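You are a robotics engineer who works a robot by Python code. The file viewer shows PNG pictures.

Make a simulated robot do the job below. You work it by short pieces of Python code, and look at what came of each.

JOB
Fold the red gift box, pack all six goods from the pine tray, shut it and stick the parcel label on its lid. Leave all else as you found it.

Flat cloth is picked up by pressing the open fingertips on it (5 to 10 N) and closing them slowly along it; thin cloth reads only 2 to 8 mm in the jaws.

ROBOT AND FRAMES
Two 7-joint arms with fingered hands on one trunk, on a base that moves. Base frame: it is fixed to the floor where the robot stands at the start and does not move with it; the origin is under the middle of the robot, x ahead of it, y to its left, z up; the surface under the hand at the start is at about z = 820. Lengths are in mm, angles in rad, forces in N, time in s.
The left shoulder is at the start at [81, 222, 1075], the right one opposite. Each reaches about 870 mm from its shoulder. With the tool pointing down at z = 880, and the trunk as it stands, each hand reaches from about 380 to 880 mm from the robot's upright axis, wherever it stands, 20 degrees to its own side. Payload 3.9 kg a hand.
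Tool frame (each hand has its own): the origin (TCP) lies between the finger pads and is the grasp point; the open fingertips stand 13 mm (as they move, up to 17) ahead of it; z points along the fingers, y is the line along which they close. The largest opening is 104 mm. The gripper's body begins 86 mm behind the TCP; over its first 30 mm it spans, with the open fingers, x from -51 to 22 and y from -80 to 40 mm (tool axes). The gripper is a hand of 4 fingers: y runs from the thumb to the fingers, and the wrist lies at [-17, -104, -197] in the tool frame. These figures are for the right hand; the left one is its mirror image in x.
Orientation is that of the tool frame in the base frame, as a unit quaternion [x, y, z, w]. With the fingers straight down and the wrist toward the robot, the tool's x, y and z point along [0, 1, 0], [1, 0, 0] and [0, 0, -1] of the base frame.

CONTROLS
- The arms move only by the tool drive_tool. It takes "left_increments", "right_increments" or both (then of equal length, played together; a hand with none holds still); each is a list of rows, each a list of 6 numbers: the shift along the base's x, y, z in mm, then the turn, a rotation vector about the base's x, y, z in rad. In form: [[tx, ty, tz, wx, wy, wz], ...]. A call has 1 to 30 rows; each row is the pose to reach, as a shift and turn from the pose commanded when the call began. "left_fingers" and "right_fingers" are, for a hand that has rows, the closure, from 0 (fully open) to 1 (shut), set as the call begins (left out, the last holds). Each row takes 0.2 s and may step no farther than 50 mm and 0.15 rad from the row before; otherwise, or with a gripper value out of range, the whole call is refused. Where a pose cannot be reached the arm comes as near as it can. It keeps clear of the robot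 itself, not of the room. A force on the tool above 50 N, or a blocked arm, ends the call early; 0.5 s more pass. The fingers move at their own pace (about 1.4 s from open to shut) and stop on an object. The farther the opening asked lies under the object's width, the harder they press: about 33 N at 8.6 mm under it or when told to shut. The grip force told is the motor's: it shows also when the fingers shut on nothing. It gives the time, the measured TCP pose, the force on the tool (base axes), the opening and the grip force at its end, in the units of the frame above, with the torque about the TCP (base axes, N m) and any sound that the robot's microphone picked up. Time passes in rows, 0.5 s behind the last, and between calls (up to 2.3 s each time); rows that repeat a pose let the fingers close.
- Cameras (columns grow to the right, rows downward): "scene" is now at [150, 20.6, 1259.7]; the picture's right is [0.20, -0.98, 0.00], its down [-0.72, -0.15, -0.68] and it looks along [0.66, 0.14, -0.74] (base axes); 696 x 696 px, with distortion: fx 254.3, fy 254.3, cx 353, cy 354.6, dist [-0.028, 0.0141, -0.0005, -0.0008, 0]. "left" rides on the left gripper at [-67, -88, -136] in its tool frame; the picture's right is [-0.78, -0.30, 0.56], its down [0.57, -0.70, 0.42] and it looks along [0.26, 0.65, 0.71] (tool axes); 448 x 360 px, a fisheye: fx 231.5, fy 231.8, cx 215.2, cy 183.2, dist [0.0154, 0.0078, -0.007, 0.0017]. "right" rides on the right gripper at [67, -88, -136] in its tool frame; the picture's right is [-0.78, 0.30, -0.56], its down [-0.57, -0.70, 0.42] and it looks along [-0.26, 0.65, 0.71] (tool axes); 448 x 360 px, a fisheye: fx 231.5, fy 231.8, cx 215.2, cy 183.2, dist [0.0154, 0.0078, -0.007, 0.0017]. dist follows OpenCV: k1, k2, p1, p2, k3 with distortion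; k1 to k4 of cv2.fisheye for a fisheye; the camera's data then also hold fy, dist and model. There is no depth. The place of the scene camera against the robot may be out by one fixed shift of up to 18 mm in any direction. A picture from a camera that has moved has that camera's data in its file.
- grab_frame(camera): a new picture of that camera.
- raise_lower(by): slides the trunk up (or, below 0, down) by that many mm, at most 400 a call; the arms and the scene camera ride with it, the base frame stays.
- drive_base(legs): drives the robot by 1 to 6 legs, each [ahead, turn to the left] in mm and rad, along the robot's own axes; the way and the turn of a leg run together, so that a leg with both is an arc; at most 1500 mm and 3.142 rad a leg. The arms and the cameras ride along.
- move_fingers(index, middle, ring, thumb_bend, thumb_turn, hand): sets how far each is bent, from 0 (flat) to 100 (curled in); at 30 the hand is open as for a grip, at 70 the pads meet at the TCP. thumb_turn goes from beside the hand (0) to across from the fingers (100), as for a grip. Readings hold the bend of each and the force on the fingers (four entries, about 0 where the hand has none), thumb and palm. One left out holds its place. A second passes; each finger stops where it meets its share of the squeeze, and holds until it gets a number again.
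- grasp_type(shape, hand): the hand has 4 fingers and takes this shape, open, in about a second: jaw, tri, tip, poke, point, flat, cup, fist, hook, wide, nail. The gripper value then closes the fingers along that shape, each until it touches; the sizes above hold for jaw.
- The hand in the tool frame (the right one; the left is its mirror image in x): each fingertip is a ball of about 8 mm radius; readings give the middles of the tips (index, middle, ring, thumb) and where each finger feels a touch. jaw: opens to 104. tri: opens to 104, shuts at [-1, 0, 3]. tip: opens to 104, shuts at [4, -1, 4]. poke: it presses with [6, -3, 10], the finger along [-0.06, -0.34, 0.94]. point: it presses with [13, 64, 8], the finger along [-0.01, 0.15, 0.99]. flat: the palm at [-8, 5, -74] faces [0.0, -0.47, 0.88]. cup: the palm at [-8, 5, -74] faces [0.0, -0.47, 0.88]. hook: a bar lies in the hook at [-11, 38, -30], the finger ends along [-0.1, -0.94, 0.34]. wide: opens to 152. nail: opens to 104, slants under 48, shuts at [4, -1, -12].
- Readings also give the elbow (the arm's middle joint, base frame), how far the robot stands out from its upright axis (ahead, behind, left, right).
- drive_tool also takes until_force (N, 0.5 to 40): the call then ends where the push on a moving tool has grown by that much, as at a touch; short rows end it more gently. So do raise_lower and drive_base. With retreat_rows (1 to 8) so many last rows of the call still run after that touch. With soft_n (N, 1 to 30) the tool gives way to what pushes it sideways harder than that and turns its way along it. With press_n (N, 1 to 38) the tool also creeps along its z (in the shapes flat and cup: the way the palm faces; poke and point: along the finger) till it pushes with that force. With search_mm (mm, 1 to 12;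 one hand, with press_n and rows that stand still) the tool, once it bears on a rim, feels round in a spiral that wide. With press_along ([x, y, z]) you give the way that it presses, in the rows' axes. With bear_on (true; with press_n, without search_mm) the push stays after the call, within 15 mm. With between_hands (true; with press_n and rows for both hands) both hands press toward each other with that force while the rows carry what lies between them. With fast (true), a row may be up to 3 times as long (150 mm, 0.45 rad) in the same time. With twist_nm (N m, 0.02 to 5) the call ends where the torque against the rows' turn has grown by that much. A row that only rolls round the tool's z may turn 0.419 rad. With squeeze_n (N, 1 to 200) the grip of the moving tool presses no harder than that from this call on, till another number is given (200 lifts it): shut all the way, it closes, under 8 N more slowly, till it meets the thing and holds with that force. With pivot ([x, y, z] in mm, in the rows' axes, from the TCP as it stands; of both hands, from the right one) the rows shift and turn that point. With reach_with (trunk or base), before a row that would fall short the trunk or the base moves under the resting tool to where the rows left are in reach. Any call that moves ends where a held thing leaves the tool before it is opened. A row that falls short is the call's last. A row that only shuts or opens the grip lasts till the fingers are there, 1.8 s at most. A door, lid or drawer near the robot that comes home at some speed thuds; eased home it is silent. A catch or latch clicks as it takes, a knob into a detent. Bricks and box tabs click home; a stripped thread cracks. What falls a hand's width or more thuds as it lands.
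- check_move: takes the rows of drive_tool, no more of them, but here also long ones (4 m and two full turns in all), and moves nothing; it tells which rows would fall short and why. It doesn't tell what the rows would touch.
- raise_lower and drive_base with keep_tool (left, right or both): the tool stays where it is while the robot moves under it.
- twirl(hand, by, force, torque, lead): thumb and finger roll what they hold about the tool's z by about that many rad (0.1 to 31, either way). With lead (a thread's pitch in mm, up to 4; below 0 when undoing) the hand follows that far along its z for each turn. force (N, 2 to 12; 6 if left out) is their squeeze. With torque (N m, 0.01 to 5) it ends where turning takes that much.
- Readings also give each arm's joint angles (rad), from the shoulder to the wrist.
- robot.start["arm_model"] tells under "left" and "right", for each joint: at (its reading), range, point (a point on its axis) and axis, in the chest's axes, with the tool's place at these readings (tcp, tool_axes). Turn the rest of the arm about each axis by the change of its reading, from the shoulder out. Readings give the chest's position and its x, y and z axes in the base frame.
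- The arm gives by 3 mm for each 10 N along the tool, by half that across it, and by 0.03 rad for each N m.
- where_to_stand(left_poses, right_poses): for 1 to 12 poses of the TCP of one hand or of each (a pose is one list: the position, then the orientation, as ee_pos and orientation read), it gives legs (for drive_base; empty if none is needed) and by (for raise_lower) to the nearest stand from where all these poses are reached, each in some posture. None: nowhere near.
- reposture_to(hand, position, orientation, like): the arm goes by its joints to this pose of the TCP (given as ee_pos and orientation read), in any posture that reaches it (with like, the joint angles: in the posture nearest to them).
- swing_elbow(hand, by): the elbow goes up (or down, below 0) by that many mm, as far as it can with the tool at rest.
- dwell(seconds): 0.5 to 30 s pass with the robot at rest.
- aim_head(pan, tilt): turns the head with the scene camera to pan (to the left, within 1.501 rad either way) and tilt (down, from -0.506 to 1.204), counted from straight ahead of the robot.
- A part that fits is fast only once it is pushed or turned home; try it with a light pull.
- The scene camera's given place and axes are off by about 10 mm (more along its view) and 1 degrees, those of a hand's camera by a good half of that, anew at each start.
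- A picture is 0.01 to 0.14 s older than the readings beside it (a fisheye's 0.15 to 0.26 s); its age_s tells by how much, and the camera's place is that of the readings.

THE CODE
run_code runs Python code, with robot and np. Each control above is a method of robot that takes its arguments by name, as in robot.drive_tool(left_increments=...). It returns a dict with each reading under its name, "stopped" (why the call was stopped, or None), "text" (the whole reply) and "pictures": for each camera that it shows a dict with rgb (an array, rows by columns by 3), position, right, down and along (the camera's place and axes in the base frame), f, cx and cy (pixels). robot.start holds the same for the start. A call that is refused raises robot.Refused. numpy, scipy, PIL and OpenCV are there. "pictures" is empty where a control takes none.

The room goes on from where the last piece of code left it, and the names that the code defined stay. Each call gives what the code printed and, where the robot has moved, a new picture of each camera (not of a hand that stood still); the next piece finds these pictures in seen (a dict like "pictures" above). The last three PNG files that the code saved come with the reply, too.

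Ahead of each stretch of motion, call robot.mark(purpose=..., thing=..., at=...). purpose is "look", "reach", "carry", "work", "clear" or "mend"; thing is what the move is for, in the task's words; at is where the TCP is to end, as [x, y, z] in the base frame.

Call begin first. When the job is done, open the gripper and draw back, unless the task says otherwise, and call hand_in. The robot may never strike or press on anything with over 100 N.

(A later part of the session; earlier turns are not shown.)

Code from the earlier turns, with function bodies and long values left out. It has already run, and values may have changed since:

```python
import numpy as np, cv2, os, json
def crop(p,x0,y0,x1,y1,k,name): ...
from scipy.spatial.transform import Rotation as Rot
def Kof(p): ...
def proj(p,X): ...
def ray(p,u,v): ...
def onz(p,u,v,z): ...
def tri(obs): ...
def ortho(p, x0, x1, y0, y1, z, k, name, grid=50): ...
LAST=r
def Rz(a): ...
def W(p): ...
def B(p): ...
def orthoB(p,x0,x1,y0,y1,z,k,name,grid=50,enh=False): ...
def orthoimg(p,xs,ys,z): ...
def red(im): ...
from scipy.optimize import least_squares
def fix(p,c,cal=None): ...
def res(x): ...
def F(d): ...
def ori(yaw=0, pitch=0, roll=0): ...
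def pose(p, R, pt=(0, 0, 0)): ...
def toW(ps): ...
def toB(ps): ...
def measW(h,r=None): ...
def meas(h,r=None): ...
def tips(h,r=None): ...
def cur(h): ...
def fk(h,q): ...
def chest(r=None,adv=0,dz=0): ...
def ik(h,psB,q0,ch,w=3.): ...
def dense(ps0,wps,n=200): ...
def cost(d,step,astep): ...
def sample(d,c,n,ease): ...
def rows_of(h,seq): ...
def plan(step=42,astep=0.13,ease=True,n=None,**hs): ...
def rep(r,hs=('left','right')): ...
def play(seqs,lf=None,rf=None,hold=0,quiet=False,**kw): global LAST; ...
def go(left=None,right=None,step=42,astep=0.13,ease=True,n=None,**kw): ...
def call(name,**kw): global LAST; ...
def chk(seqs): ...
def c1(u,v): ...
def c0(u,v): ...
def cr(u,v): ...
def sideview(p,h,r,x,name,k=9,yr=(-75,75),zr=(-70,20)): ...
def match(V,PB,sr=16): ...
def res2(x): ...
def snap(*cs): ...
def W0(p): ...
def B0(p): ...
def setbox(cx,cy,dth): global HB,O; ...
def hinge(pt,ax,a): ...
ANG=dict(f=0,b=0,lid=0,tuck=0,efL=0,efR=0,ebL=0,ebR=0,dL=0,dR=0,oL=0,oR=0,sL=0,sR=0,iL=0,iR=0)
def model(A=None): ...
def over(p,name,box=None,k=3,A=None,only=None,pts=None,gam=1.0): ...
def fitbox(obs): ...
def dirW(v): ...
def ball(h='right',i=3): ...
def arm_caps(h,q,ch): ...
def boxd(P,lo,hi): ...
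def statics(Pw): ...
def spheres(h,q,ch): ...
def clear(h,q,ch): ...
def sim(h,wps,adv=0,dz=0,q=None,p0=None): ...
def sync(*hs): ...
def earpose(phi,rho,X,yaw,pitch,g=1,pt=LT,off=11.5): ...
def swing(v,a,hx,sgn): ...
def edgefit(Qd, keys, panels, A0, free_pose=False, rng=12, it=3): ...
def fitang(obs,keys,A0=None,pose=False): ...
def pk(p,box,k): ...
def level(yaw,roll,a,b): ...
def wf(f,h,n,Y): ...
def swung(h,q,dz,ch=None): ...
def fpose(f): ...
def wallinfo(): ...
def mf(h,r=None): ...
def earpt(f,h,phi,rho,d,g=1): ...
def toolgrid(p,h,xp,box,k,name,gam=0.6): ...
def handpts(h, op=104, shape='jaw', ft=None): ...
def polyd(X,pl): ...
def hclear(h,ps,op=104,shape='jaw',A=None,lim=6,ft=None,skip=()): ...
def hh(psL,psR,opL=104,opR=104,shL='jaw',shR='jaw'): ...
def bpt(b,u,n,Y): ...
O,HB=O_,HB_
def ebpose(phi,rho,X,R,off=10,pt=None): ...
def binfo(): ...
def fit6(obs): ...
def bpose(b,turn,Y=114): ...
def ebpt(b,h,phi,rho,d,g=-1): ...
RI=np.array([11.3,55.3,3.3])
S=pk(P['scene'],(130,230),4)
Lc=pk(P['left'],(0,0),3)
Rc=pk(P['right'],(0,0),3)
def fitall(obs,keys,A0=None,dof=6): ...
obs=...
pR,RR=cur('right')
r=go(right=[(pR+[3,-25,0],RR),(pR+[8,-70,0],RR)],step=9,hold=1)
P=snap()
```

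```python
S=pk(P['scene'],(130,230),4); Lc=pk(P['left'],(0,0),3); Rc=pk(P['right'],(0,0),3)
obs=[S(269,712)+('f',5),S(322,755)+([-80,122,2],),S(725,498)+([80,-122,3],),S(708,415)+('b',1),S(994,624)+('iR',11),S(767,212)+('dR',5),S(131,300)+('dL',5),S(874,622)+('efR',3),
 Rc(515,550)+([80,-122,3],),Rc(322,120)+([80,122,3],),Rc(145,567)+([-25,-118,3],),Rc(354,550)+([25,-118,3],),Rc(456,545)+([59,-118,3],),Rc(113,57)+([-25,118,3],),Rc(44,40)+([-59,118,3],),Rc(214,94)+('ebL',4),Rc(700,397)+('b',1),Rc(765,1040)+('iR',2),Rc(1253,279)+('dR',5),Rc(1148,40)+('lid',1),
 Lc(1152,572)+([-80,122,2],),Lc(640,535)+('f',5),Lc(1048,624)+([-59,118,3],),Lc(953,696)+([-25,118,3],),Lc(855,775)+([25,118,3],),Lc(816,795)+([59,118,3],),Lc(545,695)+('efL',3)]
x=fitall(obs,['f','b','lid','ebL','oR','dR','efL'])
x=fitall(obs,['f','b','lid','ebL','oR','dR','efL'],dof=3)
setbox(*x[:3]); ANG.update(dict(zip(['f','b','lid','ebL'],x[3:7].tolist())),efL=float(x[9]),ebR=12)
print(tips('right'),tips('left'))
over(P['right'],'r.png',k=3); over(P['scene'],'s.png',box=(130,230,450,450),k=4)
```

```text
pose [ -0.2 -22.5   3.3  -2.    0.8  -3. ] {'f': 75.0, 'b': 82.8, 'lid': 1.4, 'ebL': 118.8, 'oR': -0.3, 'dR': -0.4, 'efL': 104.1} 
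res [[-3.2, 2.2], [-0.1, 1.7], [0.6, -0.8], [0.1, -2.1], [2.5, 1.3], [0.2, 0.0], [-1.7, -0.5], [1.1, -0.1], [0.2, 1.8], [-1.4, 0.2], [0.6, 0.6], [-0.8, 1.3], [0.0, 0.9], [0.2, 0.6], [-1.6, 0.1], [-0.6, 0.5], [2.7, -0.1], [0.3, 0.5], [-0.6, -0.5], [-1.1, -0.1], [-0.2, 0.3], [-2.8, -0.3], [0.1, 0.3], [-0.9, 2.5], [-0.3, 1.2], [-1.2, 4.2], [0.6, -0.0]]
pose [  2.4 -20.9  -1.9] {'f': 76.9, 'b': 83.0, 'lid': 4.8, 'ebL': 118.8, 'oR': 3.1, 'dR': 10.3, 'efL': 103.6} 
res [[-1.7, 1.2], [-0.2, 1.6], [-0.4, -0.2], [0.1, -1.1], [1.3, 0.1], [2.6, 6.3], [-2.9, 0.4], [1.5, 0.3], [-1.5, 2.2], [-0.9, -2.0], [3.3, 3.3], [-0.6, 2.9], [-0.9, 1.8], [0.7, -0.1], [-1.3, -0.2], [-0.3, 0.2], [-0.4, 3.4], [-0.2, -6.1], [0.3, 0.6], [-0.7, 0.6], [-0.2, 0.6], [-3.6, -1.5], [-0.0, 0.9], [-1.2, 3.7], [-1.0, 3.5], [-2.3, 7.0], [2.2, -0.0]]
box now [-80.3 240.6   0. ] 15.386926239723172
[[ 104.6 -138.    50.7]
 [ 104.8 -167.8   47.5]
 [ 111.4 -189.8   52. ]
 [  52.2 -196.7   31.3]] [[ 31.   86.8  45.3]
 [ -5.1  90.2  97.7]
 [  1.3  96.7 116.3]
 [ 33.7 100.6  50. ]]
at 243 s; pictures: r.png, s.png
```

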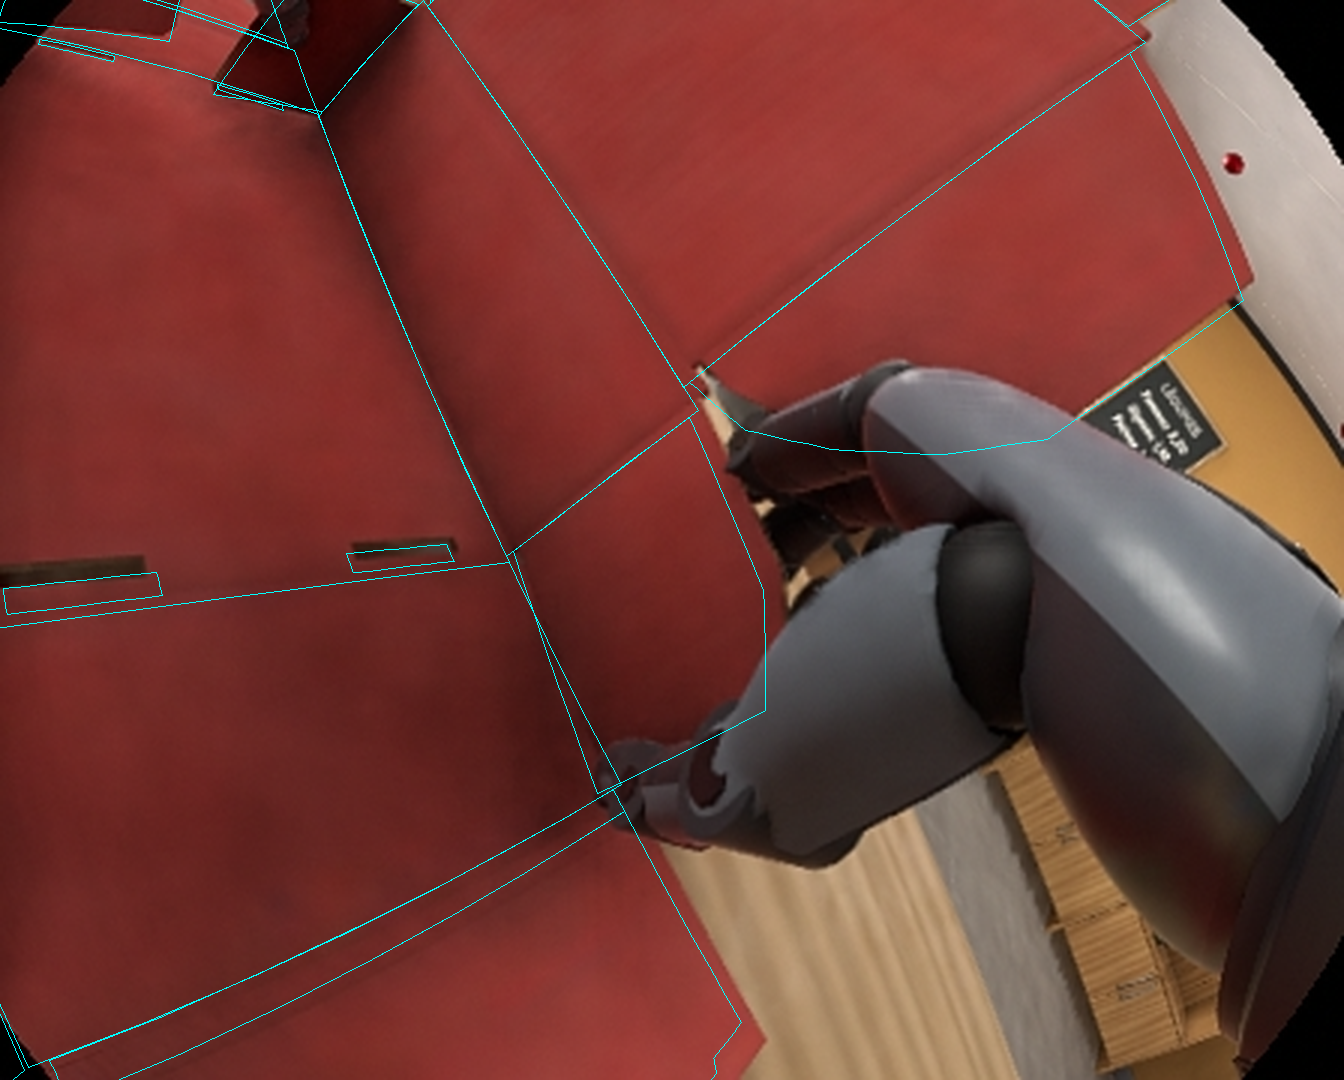

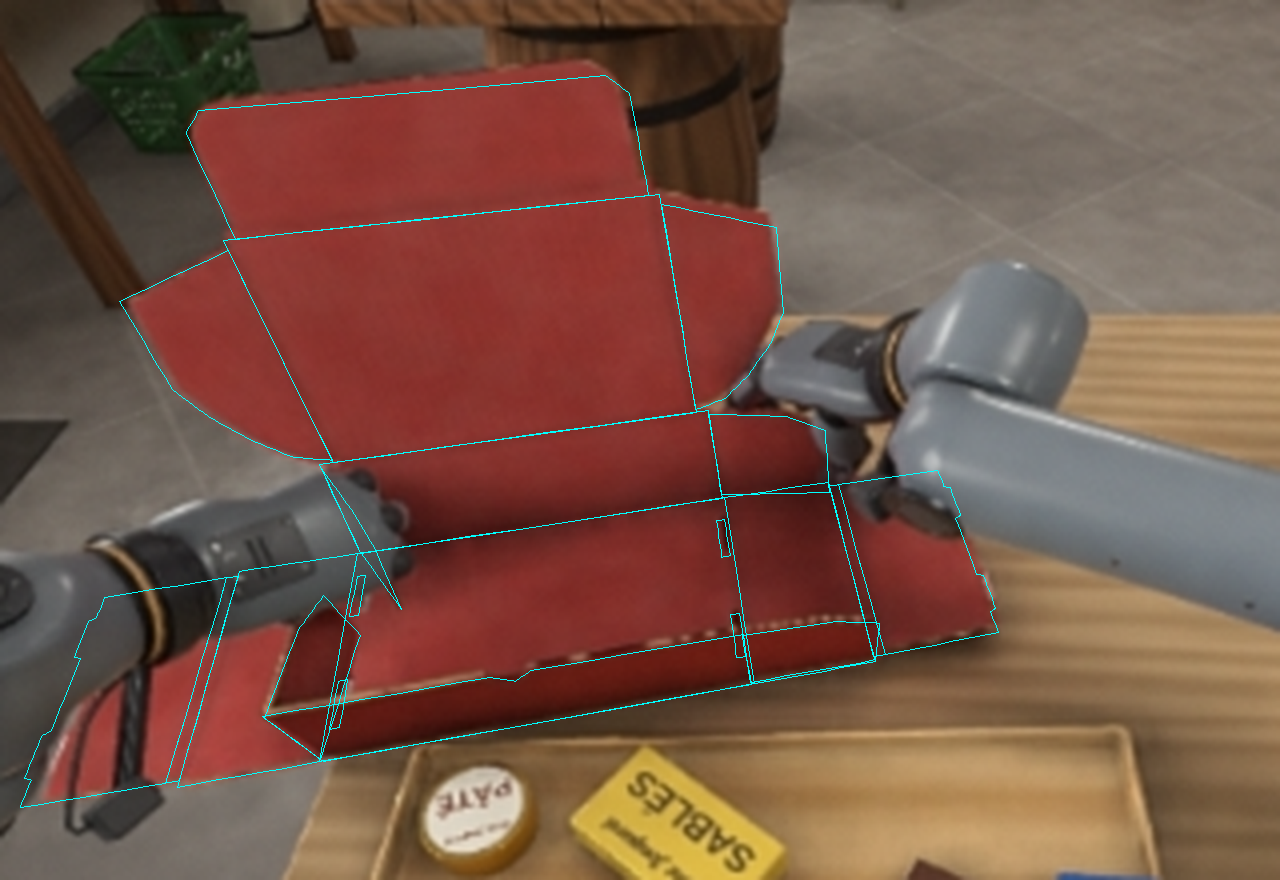

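```python
pL,RL=cur('left'); pR,RR=cur('right'); print(pL,meas('left')[0],pR)
robot.mark(purpose='mend',thing='red gift box: slide it back onto the table and hold it down',at=list(map(float,W(pL+[4,-45,0]))))
r=go(left=[(pL+[4,-45,0],RL)],right=[(pR+[8,-108,-3],RR)],step=16,lf=1.0,squeeze_n=24)
print(tips('left'),tips('right'))
r=play({'left':[cur('left')]*6},press_n=14,press_along=[0,0,-1],bear_on=True)
print(tips('left'),mf('left'))
P=snap()
O_,HB_=O.copy(),HB
setbox(8,-58,0); ANG.update(b=88,lid=0,ebL=100,ebR=8)
over(P['scene'],'s.png',box=(130,230,450,450),k=4)
over(P['right'],'r.png',k=3)
over(P['left'],'l.png',k=3)
```

```text
[28.8 85.  52.5] [33.1 88.1 52.5] [  67.9 -183.4   40.2]
   left_touch [[-5.5, -1.9, 3.4], None, None, [0.2, -4.1, 2.9]]
   left joints allow a turn about the tool's z of [0.349, -2.269]
   right joints allow a turn about the tool's z of [2.793, 0.0]
t=245.7 left: tcp [36.2 41.9 53.5] dev [3.4 1.9 1. ] F [0.4 0.7 3.7] w 0.0 ff [20.1, 0.1, 0.0, 0.0, 21.7, 0.0] elb [-344.1  377.4  288.5]
t=245.7 right: tcp [  73.8 -289.6   36.9] dev [-2.1  1.8 -0.3] F [-0.5 -0.4 -0.8] w 65.8 ff [0.1, 0.0, 0.0, 0.0, 0.0, 0.1] elb [-366.4 -507.9  260.8]
[[ 34.1  40.5  46.3]
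 [ -2.   44.5  98.7]
 [  4.5  51.1 117.2]
 [ 38.2  51.1  52.6]] [[ 110.5 -244.2   47.2]
 [ 110.7 -274.    44.1]
 [ 117.3 -295.9   48.7]
 [  58.1 -302.9   28. ]]
   left_mean force [-0.97, 0.58, 10.74]
   left_still pressing with 14
   left_touch [[-5.8, -1.7, 2.7], None, None, [0.8, -4.6, 3.4]]
   right_mean force [-0.14, 0.19, -0.09]
   left joints allow a turn about the tool's z of [0.349, -1.92]
t=247.2 left: tcp [34.9 40.8 50.8] dev [0. 0. 0.] F [-1.3 -0.4 14.1] w 0.0 ff [21.8, 0.0, 0.0, 0.0, 30.2, 0.1] elb [-344.5  373.4  288.2]
[[ 33.4  38.4  44.1]
 [ -3.1  43.2  96.2]
 [  3.5  49.7 114.7]
 [ 36.3  50.1  48.8]] [-1.   0.5 10.7]
box now [-57.2 186.8   0. ] 15.386926239723172
at 247 s; pictures: scene, right, left, s.png, r.png, l.png
```

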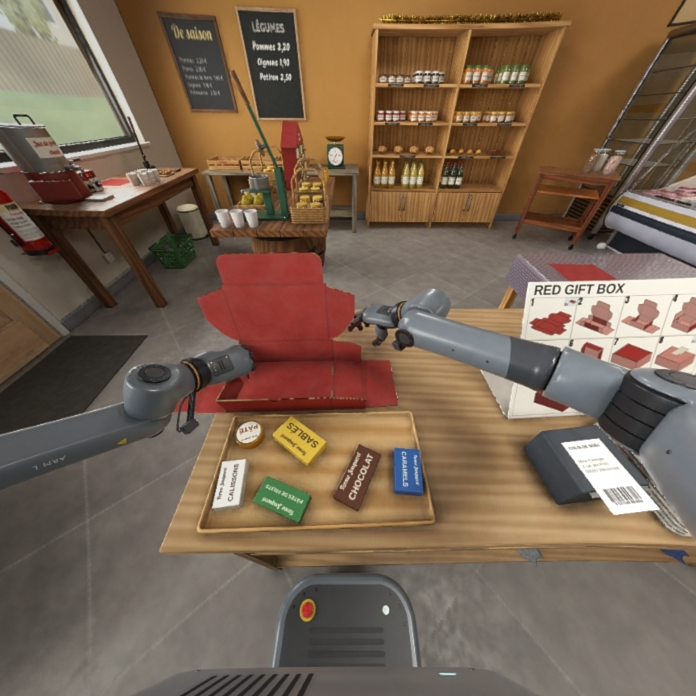

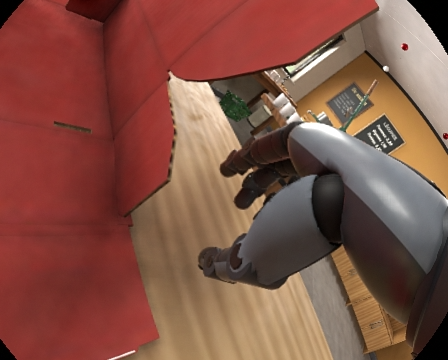

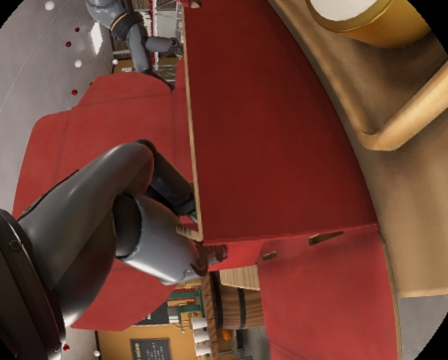

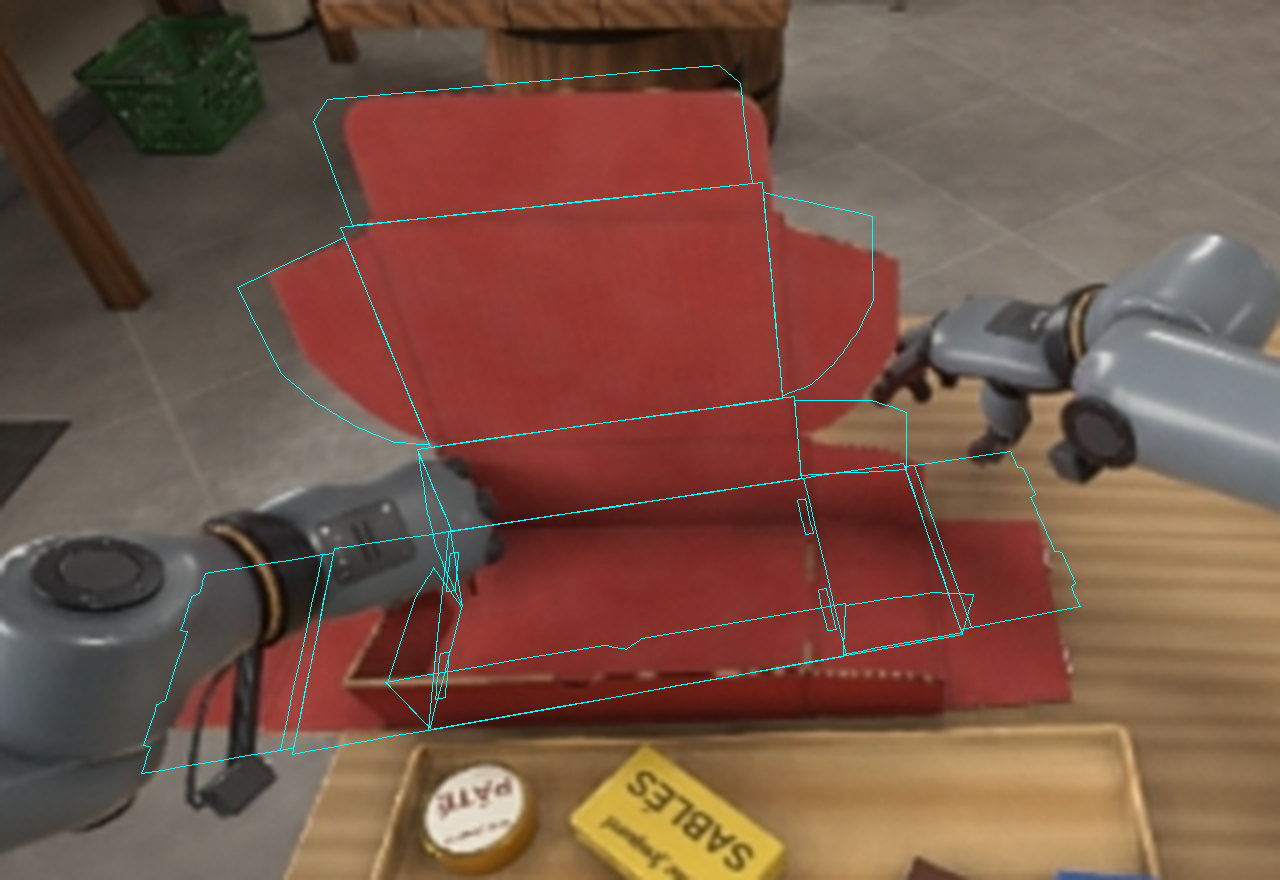

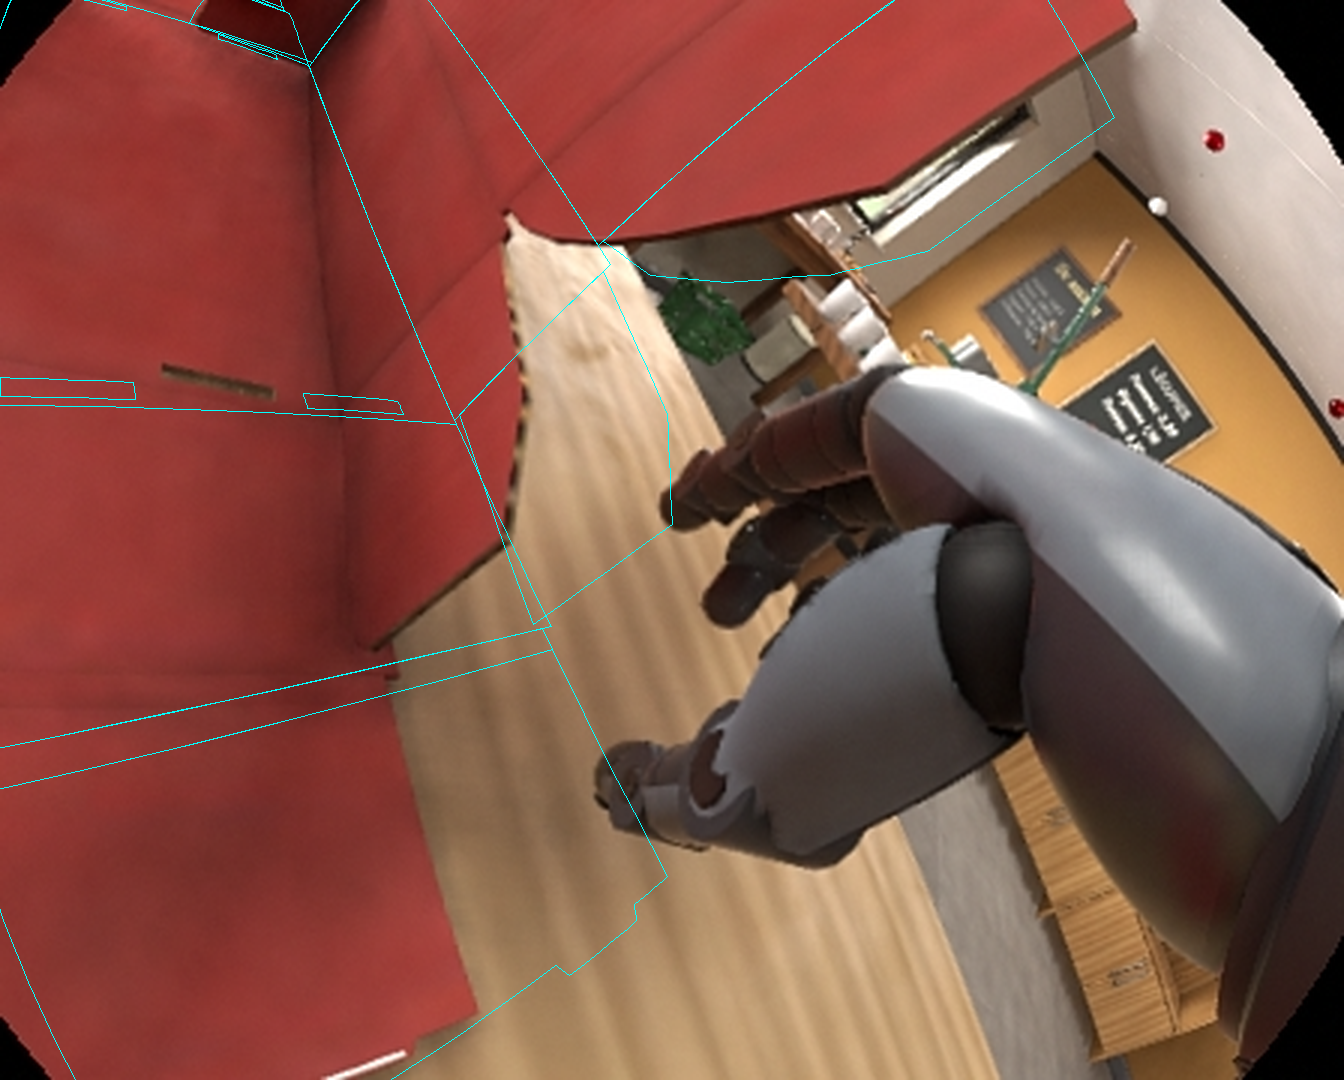

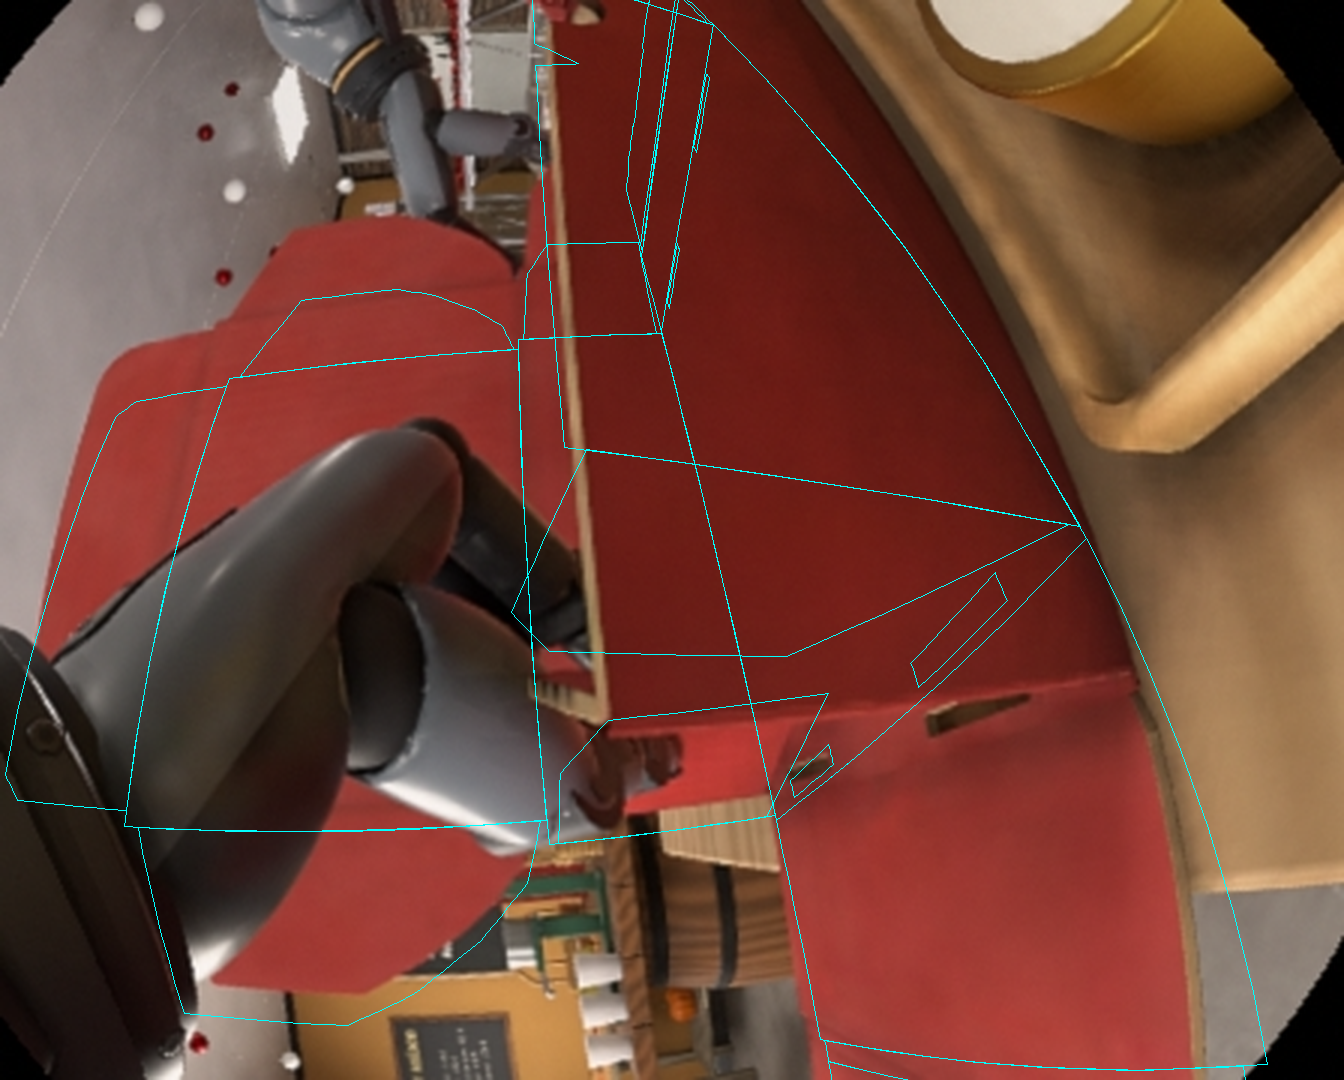

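```python
S=pk(P['scene'],(130,230),4); Lc=pk(P['left'],(0,0),3); Rc=pk(P['right'],(0,0),3)
obs=[S(347,683)+('f',5),S(388,729)+([-80,122,2],),S(805,438)+('b',1),S(1070,701)+('iR',11),S(1038,522)+('iR',2),S(899,261)+('dR',5),S(269,276)+('dL',5),S(943,679)+('efR',3),S(806,674)+('f',1),
 Rc(337,400)+([80,-122,3],),Rc(306,68)+([80,122,3],),Rc(163,372)+([25,-118,3],),Rc(274,394)+([59,-118,3],),Rc(508,233)+('b',1),Rc(479,1013)+('iR',2),Rc(1136,22)+('dR',5),Rc(376,649)+('ebR',4),Rc(510,543)+('ebR',3),
 Lc(1136,684)+([-80,122,2],),Lc(606,722)+('f',5),Lc(1028,697)+([-59,118,3],),Lc(929,724)+([-25,118,3],),Lc(830,757)+([25,118,3],),Lc(787,775)+([59,118,3],),Lc(530,687)+('efL',3)]
x=fitall(obs,['f','b','lid','ebR','efL'])
x=fitall(obs,['f','b','lid','ebR','efL'],dof=3)
setbox(*x[:3]); ANG.update(dict(zip(['f','b','lid','ebR','efL'],x[3:].tolist())))
print(tips('right'),tips('left'))
tl=tips('left'); q=(tl[0]+tl[3])/2; ANG['ebL']=90+np.degrees(np.arctan2(121-q[1],80-q[0])); print(ANG)
print(hclear('left',meas('left'),3,'tip',lim=12))
over(P['right'],'r.png',k=3); over(P['scene'],'s.png',box=(130,230,450,450),k=4)
```

```text
pose [-21.7   9.8   0.6   0.2   0.9 -10.2] {'f': 74.9, 'b': 87.8, 'lid': -2.5, 'ebR': 5.9, 'efL': 105.5} 
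res [[-3.4, 1.6], [0.3, 1.0], [1.3, 0.3], [1.9, 0.6], [0.4, -0.1], [-0.4, -0.8], [-1.0, -1.7], [1.8, 0.7], [0.2, 0.3], [1.7, 5.6], [1.2, 0.5], [-1.1, -0.9], [0.5, 0.2], [-0.3, -0.1], [0.6, -0.0], [-0.6, -0.2], [-1.2, 3.2], [0.9, 0.2], [-0.2, -0.6], [-2.4, 0.3], [0.2, -0.8], [-0.8, 1.8], [0.2, 2.5], [0.7, 1.7], [0.9, -0.0]]
pose [-20.9   9.5 -10.4] {'f': 75.9, 'b': 87.6, 'lid': -3.7, 'ebR': 6.1, 'efL': 105.7} 
res [[-3.0, 1.6], [0.7, 1.1], [1.4, 0.2], [1.8, 0.9], [0.7, -0.3], [-0.4, -1.2], [-0.7, -2.2], [1.6, 1.0], [0.0, 0.5], [2.4, 5.5], [2.0, 0.7], [-0.8, -0.7], [1.0, 0.2], [-0.1, -0.8], [1.2, 0.4], [0.2, -0.3], [-0.9, 3.1], [0.9, -0.1], [0.4, -0.4], [-0.6, 0.7], [0.8, -0.7], [-0.4, 1.8], [0.2, 2.4], [0.3, 1.5], [3.1, -0.0]]
box now [-79.9 190.4   0. ] 4.9964961117006546
[[ 157.  -170.4   49.1]
 [ 162.6 -199.7   46. ]
 [ 173.  -220.1   50.7]
 [ 116.  -237.6   29.9]] [[ 29.9  93.8  44.1]
 [ -6.8  92.   96.2]
 [ -1.5  99.6 114.7]
 [ 30.7 105.9  48.8]]
{'f': 75.91819951900038, 'b': 87.62798834691816, 'lid': -3.7383308086287994, 'tuck': 0, 'efL': 105.6898628756153, 'efR': 0, 'ebL': np.float64(113.0094640980241), 'ebR': 6.117497549309654, 'dL': 0, 'dR': 0, 'oL': 0, 'oR': 0, 'sL': 0, 'sR': 0, 'iL': 0, 'iR': 0}
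{'th1-efL': 1, 'th2-efL': 9, 'idx3-ebL': 10, 'idxT-ebL': 4, 'midC-ebL': 12, 'th3-ebL': 6, 'thT-ebL': -2}
at 247 s; pictures: r.png, s.png
```

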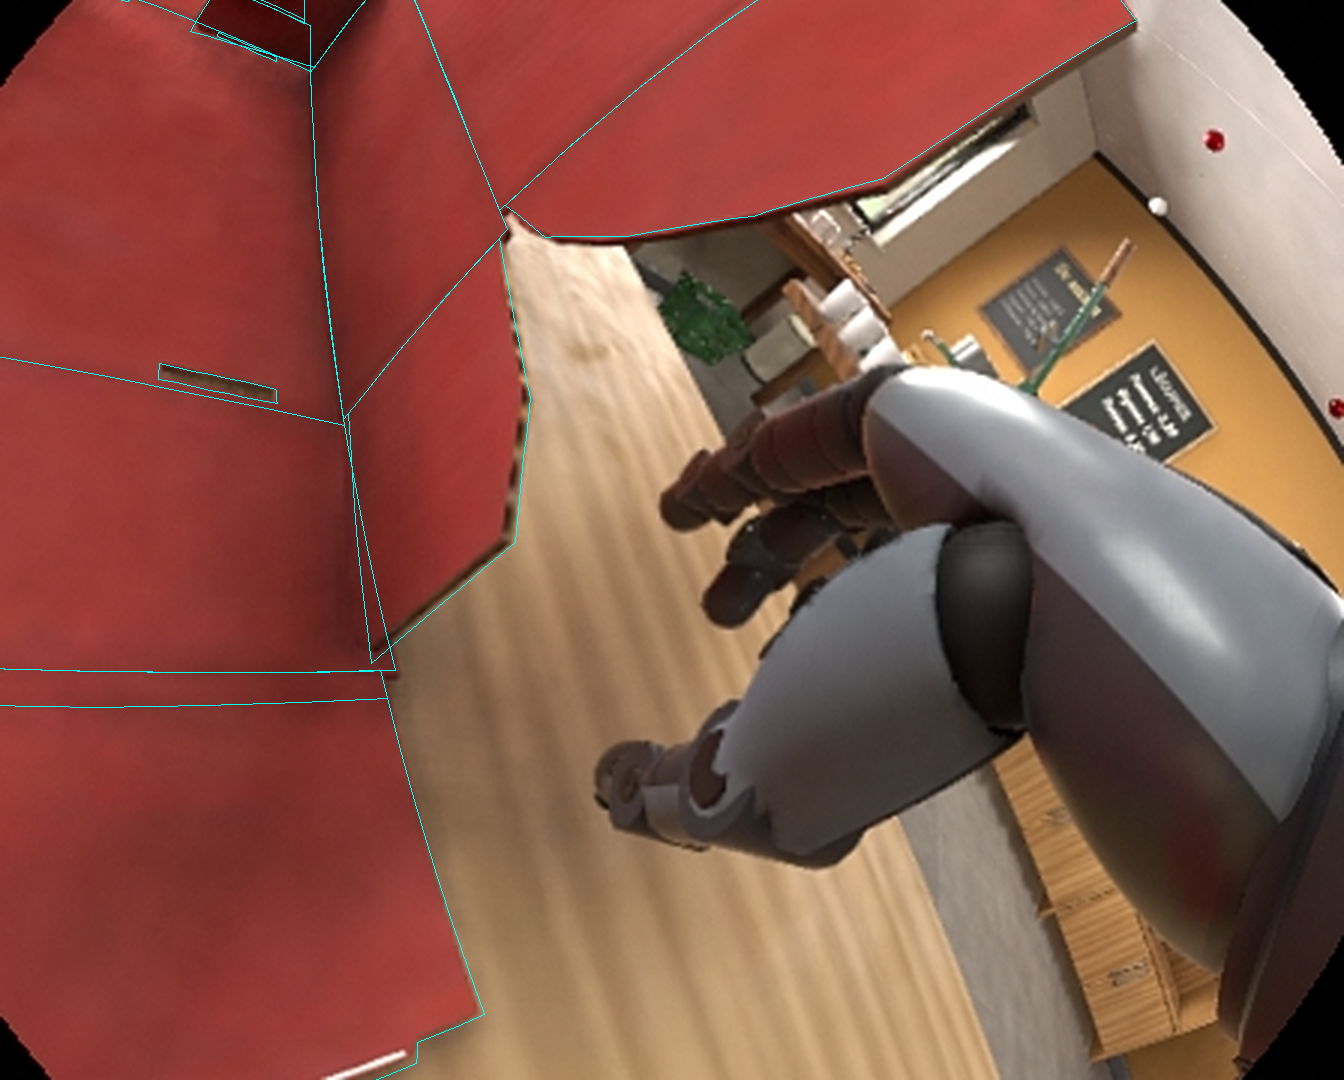

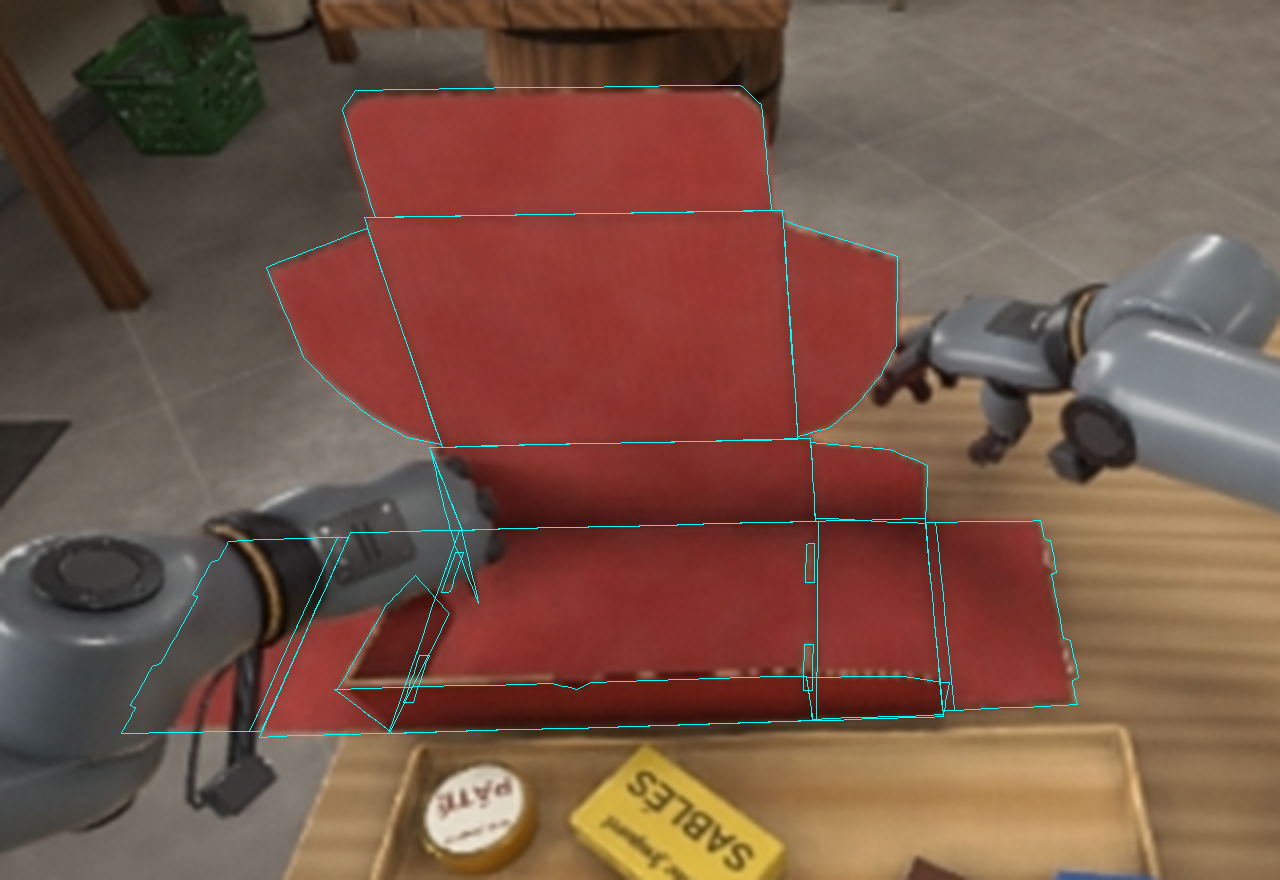

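```python
FT1=LAST['right_fingertips']; bb=87.5
fa=[(6,pose(ebpt(bb,46,6,62,16),ori(36,14,8),RI))]+[(a,pose(ebpt(bb,46,a,rh,9.5),ori(yw,14,rl),RI)) for a,rh,yw,rl in((14,62,35,8),(28,60,34,8),(45,58,33,6))]
fb=[(a,pose(ebpt(bb,46,a,rh,9.5),ori(yw,14,rl),RI)) for a,rh,yw,rl in((70,56,32,3),(95,55,32,0),(120,55,32,-3),(145,55,32,-6),(160,55,32,-7),(169,55,32,-8))]
for a,w in fa+fb: print(a,hclear('right',w,ft=FT1,A=dict(ebR=a),lim=8))
q=sim('right',[fa[0][1],fa[-1][1],fb[1][1],fb[-1][1]])
robot.mark(purpose='work',thing='red gift box: fold the right back ear in',at=list(map(float,W(fb[-1][1][0]))))
r=go(right=[fa[0][1]],step=25,quiet=True)
r=go(right=[w for a,w in fa[1:]],step=9,until_force=5)
print(mf('left'),B0(r['right_elbow']))
P=snap('scene','right')
over(P['right'],'r.png',k=2,A=dict(ebR=45)); over(P['scene'],'s.png',box=(130,230,450,450),k=4,A=dict(ebR=45))
```

```text
6 {'idx2-ebR': 6, 'idx3-ebR': 8, 'idxT-ebR': 8}
14 {'idx1-ebR': 7, 'idx2-ebR': 1, 'idx3-ebR': 1, 'idxT-ebR': 1}
28 {'idx1-ebR': 8, 'idx2-ebR': 1, 'idx3-ebR': 1, 'idxT-ebR': 1}
45 {'idx1-ebR': 8, 'idx2-ebR': 1, 'idx3-ebR': 0, 'idxT-ebR': 0}
70 {'idx2-ebR': -1, 'idx3-ebR': -1, 'idxT-ebR': -1}
95 {'idx2-ebR': -2, 'idx3-ebR': -2, 'idxT-ebR': -2}
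120 {'idx2-ebR': -2, 'idx3-ebR': -2, 'idxT-ebR': -2}
145 {'idx2-ebR': -2, 'idx3-ebR': -2, 'idxT-ebR': -2}
160 {'idx2-ebR': -1, 'idx3-ebR': -1, 'idxT-ebR': -2, 'mid2-ebR': 7, 'mid3-ebR': 7}
169 {'ring1-b': 6, 'ring2-b': 3, 'ring3-b': 3, 'ringT-b': 8, 'ring1-lid': 4, 'ring2-lid': 4, 'ring3-lid': 8, 'idx2-ebR': 0, 'idx3-ebR': -1, 'idxT-ebR': -2, 'mid1-ebR': 8, 'mid2-ebR': 3, 'mid3-ebR': 3, 'midT-ebR': 7, 'ring1-ebR': 6, 'ring2-ebR': 2, 'ring3-ebR': 2, 'ringT-ebR': 7, 'ring1-dR': 4, 'ring2-dR': 4}
right [  53.1 -224.2   35.9] err 0.0/0.1 q [0.75, 0.92, -1.01, 1.8, 0.88, -0.59, 0.49] elb0 [-350.  -394.3  230.8] {}
right [   7.6 -206.9   38.2] err 0.1/0.1 q [0.61, 0.91, -0.96, 1.98, 0.58, -0.72, 0.69] elb0 [-376.9 -401.1  204.5] {}
right [ -13.8 -164.1   40.2] err 0.0/0.0 q [0.6, 0.78, -1.01, 2.02, 0.33, -0.89, 0.79] elb0 [-370.9 -373.8  180.4] {'printer': (45, 'upper')}
right [  22.7 -108.4   40.3] err 0.0/0.0 q [0.75, 0.56, -1.1, 1.81, 0.22, -0.99, 0.79] elb0 [-330.7 -308.3  175.9] {'printer': (40, 'upper')}
   left_still pressing with 14
   left_touch [[-7.2, -1.1, 2.7], None, None, [-0.8, -3.7, 2.5]]
   right_touch [[19.4, 54.7, -11.6], None, None, None]
   right joints allow a turn about the tool's z of [1.92, -0.524]
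t=251.7 right: tcp [   6.1 -205.5   39.9] dev [-1.5  1.4  1.7] F [ 1.5 -0.6  0.2] w 66.8 ff [0.9, 0.0, 0.0, 0.0, 0.0, 0.0] elb [-342.2 -564.1  210.9]
[-1.2 -0.3 12.7] [-371.7 -401.4  210.9]
at 252 s; pictures: scene, right, r.png, s.png
```

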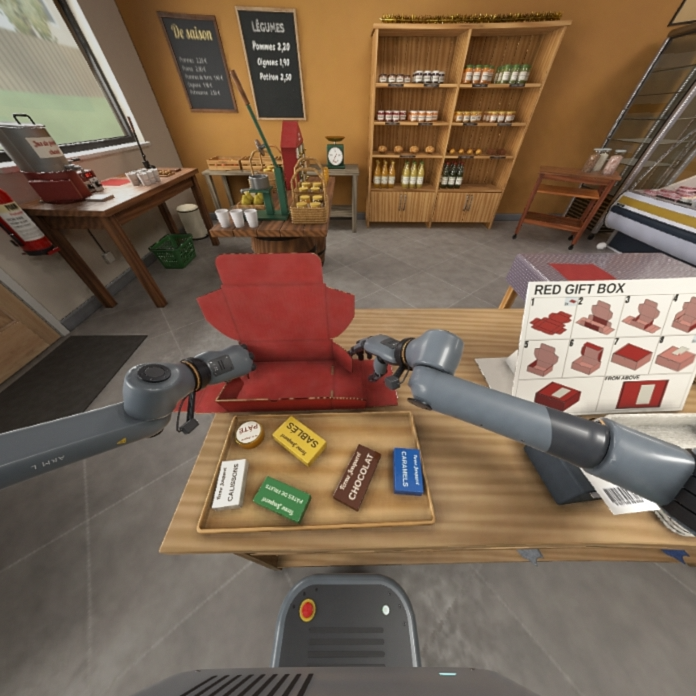

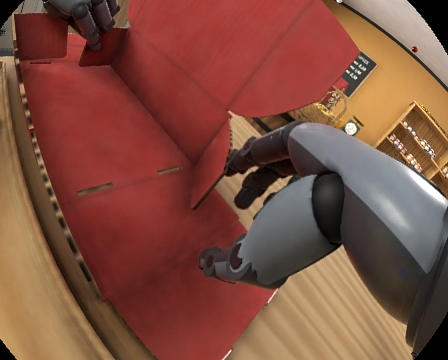

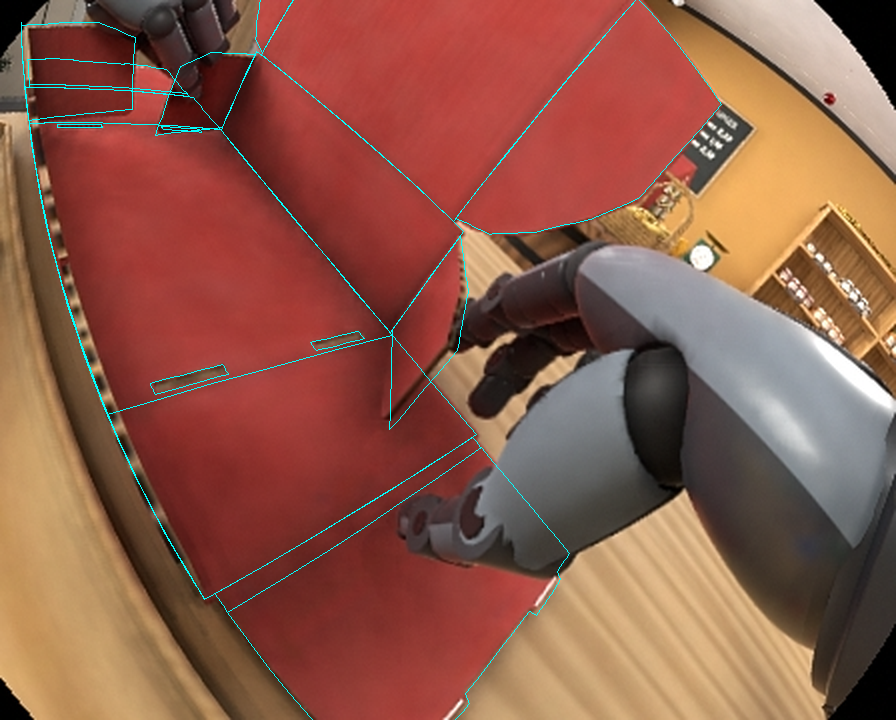

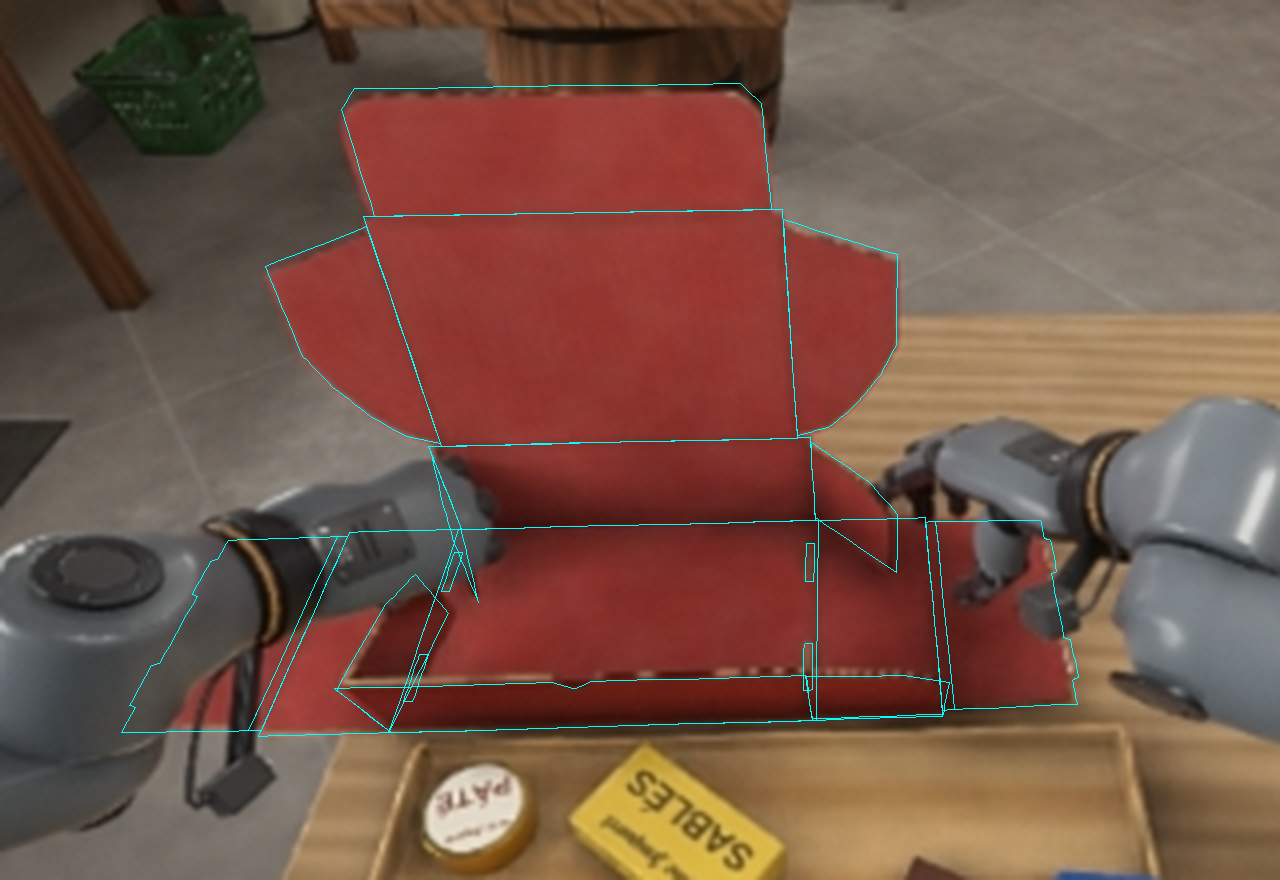

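```python
fb=[(a,pose(ebpt(bb,45,a,rh,9.5),ori(yw,pt_,rl),RI)) for a,rh,yw,pt_,rl in((70,56,32,13,3),(95,55,30,12,0),(120,55,28,12,-3),(145,55,26,12,-6),(160,55,25,12,-7),(168,55,24,12,-8))]
print(hclear('right',fb[-1][1],ft=FT1,A=dict(ebR=168),lim=8)); q=sim('right',[fb[1][1],fb[-1][1]])
r=go(right=[w for a,w in fb[:4]],step=16,quiet=True); print(r['right_finger forces'],mf('right'),B0(r['right_elbow']))
if np.linalg.norm(mf('right'))<4:
    r=go(right=[w for a,w in fb[4:]],step=5,until_force=4,hold=8)
print(mf('left'),tips('right'),B0(r['right_elbow']))
P=snap('scene','right')
over(P['right'],'r.png',k=2,A=dict(ebR=168)); over(P['scene'],'s.png',box=(130,230,450,450),k=4,A=dict(ebR=168))
```

```text
{'idx2-ebR': -1, 'idx3-ebR': -2, 'idxT-ebR': -2, 'mid2-ebR': 7, 'mid3-ebR': 7, 'ring2-ebR': 8}
right [ -15.4 -162.8   41.1] err 0.0/0.0 q [0.66, 0.79, -1.05, 2.03, 0.34, -0.94, 0.86] elb0 [-361.7 -371.5  189.6] {'printer': (54, 'upper')}
right [  16.2 -102.7   41.2] err 0.0/0.0 q [0.8, 0.52, -1.15, 1.8, 0.17, -1.15, 0.95] elb0 [-322.2 -291.5  179.1] {'printer': (46, 'upper')}
[0.4, 0.0, 0.1, 0.0, 0.0, 0.0] [-1.1 -0.3 -0.1] [-335.7 -314.6  176.6]
   left_mean force [-0.46, -1.08, 13.41]
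   left_still pressing with 14
   left_touch [[-6.9, -1.0, 3.7], None, None, [0.4, -3.2, 3.2]]
   right_mean force [-0.56, 0.11, -0.01]
   right_touch [[7.5, 64.8, 8.3], None, None, None]
   right joints allow a turn about the tool's z of [1.571, -3.665]
t=256.7 right: tcp [  15.2 -100.1   42.1] dev [-1.1  2.7  0.9] F [ 0.2  0.6 -0.3] w 65.1 ff [0.5, 0.1, 0.0, 0.0, 0.1, 0.0] elb [-282.9 -458.3  175. ]
[-0.2 -1.2 13.4] [[  61.5  -63.8   48.8]
 [  54.9  -93.6   48.1]
 [  56.2 -116.4   53.1]
 [  -3.9 -109.5   33.4]] [-321.9 -290.8  175. ]
at 257 s; pictures: scene, right, r.png, s.png
```

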